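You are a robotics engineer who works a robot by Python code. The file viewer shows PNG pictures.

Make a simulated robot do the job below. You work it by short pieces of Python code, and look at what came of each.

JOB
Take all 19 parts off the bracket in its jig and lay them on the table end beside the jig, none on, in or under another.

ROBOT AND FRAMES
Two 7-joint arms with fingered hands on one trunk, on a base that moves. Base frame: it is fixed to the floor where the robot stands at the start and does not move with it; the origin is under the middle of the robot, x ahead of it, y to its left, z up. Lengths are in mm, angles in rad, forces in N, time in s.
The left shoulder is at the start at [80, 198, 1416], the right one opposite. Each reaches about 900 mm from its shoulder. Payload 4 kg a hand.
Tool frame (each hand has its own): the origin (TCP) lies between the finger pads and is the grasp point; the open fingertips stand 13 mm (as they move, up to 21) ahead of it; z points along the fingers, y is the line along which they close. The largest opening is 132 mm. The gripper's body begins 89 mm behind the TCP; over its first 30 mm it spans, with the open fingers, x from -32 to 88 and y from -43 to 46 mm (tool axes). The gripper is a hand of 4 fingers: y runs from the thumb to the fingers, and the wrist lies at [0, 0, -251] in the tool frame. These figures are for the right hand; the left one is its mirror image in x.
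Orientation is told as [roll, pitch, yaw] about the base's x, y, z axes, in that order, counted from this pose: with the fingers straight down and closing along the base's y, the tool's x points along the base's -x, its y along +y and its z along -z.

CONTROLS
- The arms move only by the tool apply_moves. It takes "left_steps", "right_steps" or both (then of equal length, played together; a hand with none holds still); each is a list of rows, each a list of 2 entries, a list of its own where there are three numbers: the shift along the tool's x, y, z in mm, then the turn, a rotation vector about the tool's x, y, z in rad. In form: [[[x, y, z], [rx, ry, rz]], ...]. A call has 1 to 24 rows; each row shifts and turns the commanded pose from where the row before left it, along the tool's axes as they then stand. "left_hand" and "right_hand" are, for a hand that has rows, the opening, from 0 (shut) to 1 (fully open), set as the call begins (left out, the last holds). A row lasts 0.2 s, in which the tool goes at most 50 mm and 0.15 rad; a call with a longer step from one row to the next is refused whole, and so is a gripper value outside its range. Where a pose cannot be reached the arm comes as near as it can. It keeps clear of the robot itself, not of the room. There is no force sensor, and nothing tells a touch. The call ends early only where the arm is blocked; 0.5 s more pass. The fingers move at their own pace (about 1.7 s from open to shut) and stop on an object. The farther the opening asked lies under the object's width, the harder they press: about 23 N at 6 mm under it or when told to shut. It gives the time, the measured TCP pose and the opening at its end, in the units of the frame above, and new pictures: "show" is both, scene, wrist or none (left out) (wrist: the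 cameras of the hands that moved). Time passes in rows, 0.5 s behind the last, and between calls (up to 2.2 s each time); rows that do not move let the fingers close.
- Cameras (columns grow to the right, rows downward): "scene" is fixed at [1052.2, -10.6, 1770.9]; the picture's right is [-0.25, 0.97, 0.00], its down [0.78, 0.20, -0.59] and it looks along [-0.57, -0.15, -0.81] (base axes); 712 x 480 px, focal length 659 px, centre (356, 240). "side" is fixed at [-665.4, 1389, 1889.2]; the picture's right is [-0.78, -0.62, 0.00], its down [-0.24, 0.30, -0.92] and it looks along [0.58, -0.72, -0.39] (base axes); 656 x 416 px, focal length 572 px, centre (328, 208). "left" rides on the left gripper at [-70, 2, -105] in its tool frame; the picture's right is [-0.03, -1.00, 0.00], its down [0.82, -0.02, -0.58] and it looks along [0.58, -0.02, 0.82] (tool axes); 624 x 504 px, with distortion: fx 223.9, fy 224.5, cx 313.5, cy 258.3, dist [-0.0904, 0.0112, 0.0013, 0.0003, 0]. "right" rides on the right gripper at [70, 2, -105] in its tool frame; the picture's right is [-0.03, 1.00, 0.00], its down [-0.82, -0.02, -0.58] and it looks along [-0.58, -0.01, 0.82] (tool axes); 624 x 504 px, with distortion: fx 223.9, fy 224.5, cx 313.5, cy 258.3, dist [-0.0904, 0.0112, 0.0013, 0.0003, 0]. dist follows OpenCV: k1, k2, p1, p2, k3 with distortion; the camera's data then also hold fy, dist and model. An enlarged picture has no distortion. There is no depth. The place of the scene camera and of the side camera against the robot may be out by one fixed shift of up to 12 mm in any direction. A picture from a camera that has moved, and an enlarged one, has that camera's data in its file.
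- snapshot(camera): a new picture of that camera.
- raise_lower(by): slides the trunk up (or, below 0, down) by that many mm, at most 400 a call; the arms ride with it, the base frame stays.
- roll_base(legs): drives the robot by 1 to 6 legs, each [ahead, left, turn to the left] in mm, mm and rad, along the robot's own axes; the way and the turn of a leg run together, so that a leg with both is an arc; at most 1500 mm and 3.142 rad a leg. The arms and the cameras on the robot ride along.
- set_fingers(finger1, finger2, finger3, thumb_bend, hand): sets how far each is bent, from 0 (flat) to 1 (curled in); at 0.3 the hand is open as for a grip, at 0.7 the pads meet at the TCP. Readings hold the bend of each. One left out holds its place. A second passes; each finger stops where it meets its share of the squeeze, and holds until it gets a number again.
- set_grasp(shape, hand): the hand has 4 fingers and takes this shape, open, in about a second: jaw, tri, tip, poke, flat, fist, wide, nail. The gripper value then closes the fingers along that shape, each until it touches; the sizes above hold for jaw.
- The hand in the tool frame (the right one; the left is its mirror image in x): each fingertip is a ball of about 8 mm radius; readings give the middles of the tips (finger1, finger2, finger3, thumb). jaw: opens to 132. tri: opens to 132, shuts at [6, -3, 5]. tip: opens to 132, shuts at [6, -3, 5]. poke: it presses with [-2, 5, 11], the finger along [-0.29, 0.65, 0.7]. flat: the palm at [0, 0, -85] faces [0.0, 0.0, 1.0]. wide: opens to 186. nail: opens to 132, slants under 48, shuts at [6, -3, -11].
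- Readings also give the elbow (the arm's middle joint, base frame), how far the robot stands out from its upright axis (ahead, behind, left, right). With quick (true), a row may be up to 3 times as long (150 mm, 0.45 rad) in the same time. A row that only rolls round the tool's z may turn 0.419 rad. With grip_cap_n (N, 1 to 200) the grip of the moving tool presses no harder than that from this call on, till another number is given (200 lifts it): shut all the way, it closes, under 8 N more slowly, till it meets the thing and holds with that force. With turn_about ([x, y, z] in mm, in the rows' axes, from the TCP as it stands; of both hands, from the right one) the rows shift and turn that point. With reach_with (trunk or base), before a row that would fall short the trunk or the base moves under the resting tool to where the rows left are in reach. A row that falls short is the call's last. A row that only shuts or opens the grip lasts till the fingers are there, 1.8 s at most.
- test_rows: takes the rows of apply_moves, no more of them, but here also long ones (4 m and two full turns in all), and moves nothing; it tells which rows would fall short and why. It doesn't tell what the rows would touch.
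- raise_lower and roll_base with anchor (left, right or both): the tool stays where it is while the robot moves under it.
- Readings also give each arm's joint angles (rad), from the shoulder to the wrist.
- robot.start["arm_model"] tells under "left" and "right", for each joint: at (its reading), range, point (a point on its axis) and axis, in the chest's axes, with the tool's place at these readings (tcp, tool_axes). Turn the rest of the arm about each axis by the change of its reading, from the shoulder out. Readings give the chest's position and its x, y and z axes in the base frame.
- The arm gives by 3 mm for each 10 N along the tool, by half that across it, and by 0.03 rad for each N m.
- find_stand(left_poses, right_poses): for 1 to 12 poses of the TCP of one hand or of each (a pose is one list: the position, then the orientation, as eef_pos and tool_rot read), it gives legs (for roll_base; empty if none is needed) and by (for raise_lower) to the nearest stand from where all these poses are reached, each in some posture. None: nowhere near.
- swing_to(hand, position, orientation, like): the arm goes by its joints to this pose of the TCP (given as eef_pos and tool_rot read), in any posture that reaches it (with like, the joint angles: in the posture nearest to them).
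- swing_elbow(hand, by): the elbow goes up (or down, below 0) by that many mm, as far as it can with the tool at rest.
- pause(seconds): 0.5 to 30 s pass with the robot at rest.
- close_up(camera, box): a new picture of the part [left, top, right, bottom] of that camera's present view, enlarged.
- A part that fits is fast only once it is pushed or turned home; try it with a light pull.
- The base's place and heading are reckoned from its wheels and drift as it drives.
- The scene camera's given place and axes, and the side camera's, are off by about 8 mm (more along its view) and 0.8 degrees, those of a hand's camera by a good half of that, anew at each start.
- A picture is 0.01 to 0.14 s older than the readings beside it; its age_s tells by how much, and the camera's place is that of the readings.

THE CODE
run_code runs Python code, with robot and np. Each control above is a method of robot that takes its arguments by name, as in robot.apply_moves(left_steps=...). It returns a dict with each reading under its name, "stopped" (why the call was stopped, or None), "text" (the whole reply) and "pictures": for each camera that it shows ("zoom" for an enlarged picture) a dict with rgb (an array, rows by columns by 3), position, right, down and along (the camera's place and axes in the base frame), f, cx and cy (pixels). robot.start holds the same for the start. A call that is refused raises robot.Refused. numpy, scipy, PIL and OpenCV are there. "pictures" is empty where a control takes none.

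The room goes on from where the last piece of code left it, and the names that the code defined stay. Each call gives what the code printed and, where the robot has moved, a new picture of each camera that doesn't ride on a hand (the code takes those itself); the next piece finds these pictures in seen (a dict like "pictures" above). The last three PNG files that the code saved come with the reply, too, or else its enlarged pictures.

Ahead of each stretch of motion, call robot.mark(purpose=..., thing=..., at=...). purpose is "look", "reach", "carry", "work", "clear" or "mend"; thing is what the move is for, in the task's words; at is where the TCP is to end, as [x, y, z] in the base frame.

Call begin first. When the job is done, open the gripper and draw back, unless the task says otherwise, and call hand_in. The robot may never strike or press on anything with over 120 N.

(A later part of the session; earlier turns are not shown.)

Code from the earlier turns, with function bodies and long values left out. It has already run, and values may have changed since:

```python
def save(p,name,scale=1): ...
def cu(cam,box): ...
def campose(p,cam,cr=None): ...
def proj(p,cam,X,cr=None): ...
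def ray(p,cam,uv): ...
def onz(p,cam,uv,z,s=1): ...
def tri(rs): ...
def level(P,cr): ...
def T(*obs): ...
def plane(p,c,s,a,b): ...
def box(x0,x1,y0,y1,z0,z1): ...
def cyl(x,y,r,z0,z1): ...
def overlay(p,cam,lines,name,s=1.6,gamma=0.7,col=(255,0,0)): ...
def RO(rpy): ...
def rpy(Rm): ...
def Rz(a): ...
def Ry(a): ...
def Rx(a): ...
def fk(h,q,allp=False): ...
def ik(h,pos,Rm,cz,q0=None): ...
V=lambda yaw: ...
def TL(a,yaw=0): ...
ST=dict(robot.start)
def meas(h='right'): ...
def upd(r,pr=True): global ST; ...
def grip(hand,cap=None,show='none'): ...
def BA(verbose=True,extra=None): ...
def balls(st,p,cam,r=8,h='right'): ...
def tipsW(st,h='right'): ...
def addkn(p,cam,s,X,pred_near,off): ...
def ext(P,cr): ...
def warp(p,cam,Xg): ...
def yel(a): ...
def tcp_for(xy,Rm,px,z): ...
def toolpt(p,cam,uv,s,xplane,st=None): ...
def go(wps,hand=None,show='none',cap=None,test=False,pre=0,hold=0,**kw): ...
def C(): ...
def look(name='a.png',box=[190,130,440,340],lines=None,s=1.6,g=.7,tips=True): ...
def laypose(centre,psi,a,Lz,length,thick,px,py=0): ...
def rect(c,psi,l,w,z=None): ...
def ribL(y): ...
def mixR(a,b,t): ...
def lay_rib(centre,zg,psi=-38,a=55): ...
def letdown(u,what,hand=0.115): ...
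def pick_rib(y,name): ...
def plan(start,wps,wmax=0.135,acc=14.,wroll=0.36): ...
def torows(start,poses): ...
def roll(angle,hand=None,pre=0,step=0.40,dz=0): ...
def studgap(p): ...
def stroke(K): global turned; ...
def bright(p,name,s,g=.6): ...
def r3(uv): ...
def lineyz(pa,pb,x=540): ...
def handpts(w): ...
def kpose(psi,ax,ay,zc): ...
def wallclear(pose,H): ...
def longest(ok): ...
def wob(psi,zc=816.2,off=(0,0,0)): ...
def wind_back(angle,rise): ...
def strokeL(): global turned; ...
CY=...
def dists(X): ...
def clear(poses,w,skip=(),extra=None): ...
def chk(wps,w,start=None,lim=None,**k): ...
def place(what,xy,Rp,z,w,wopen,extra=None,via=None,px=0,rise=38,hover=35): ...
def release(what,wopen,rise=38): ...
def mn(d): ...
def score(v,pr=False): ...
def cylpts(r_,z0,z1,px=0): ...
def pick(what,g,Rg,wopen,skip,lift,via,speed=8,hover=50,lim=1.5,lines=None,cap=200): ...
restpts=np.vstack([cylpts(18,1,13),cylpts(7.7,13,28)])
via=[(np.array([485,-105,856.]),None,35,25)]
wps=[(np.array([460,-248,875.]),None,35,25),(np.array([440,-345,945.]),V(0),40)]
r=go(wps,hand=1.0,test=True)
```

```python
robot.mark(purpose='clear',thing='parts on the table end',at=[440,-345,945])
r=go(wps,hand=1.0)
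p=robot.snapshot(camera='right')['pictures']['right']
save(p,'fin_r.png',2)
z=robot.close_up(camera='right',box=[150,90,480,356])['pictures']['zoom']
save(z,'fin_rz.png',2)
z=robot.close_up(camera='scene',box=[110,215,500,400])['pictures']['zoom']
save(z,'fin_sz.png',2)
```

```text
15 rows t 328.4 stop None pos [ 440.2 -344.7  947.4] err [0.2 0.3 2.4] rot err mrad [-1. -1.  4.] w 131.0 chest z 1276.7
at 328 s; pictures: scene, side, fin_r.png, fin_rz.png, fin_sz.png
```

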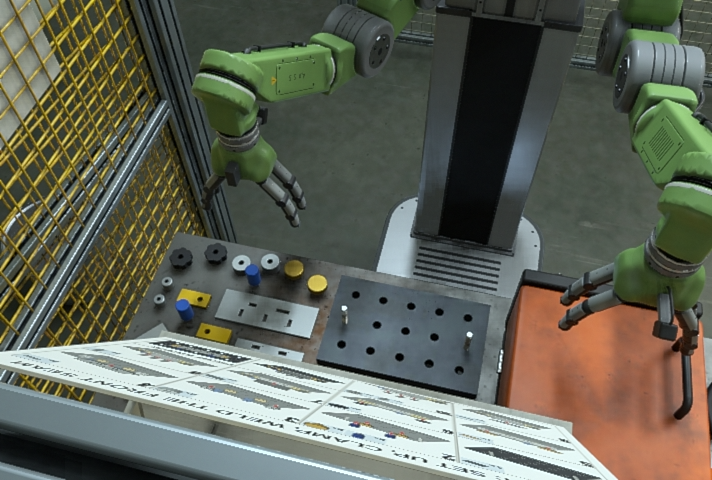

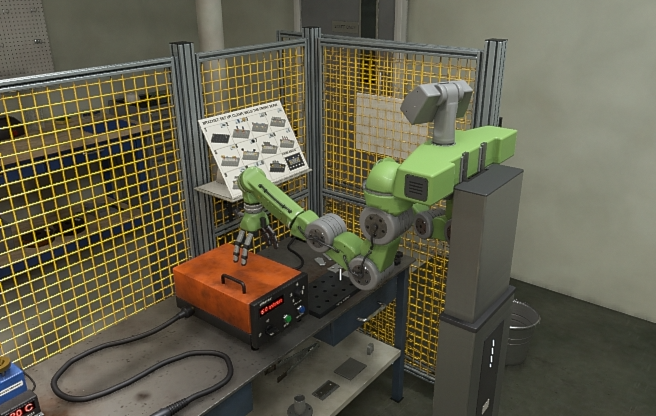

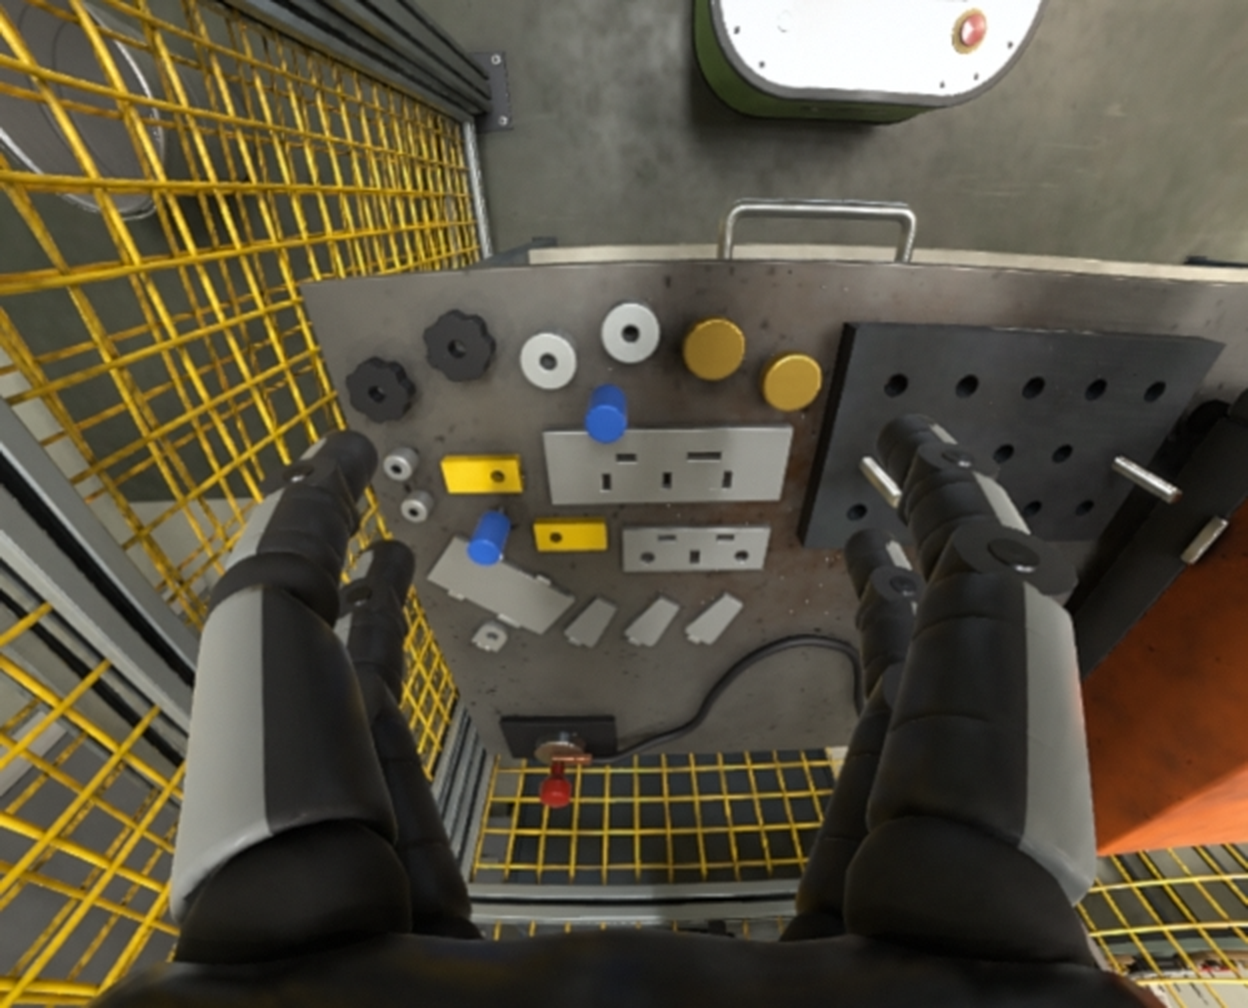

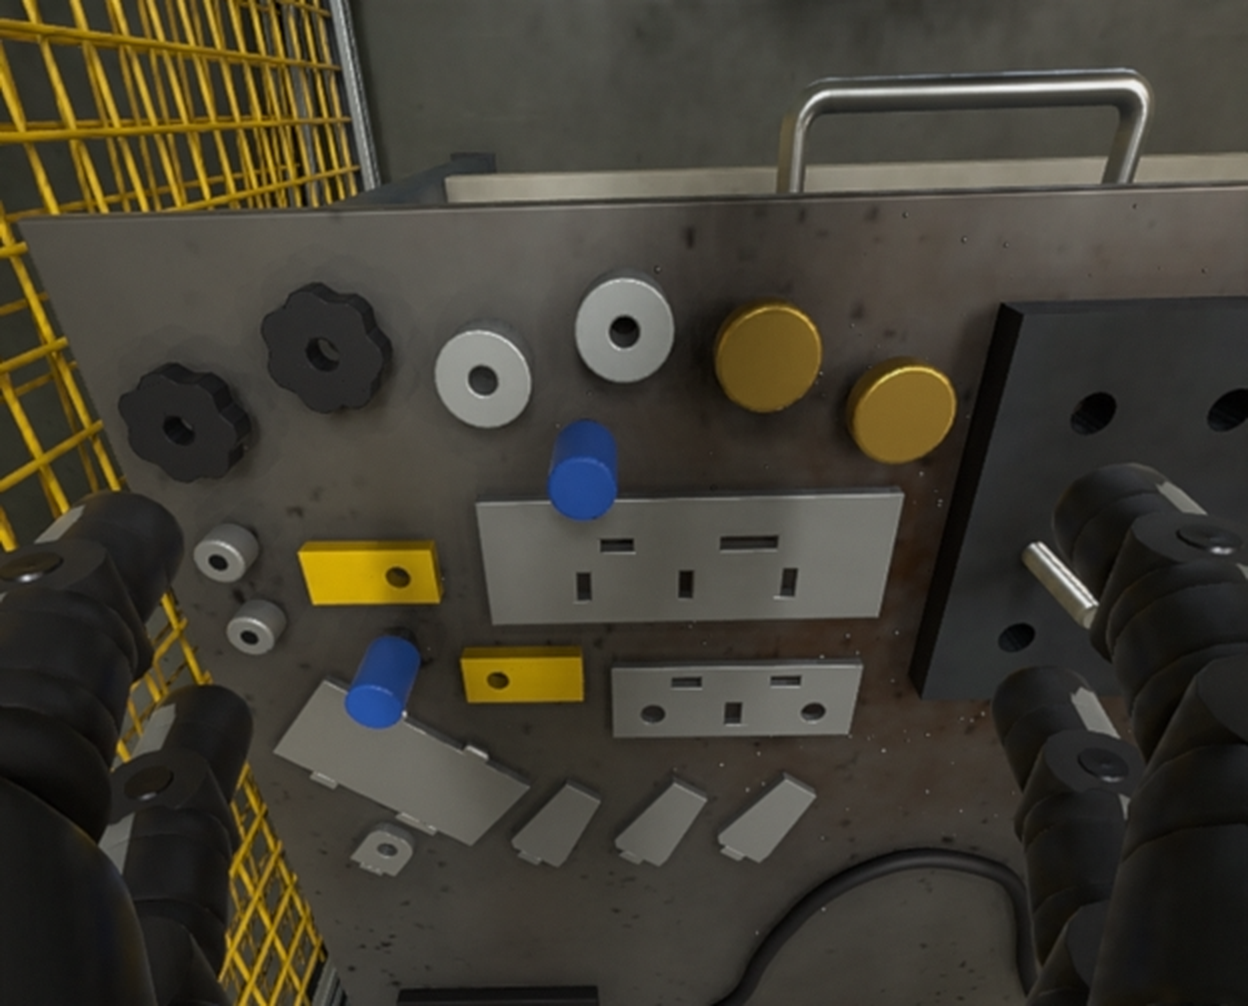

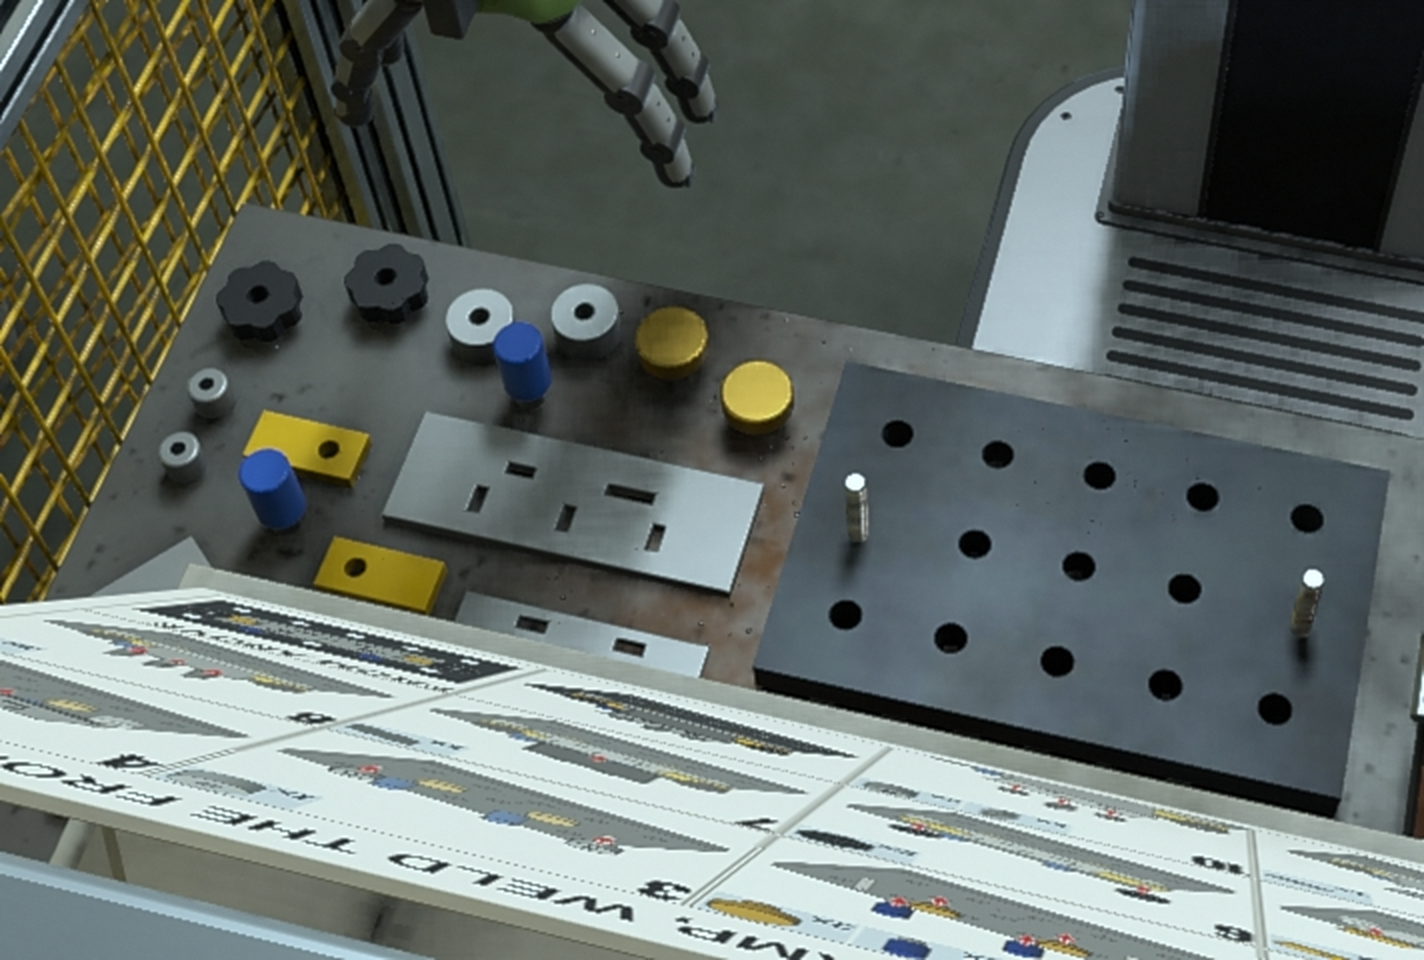

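Request:
hand_in()

```text
Handed in.
```

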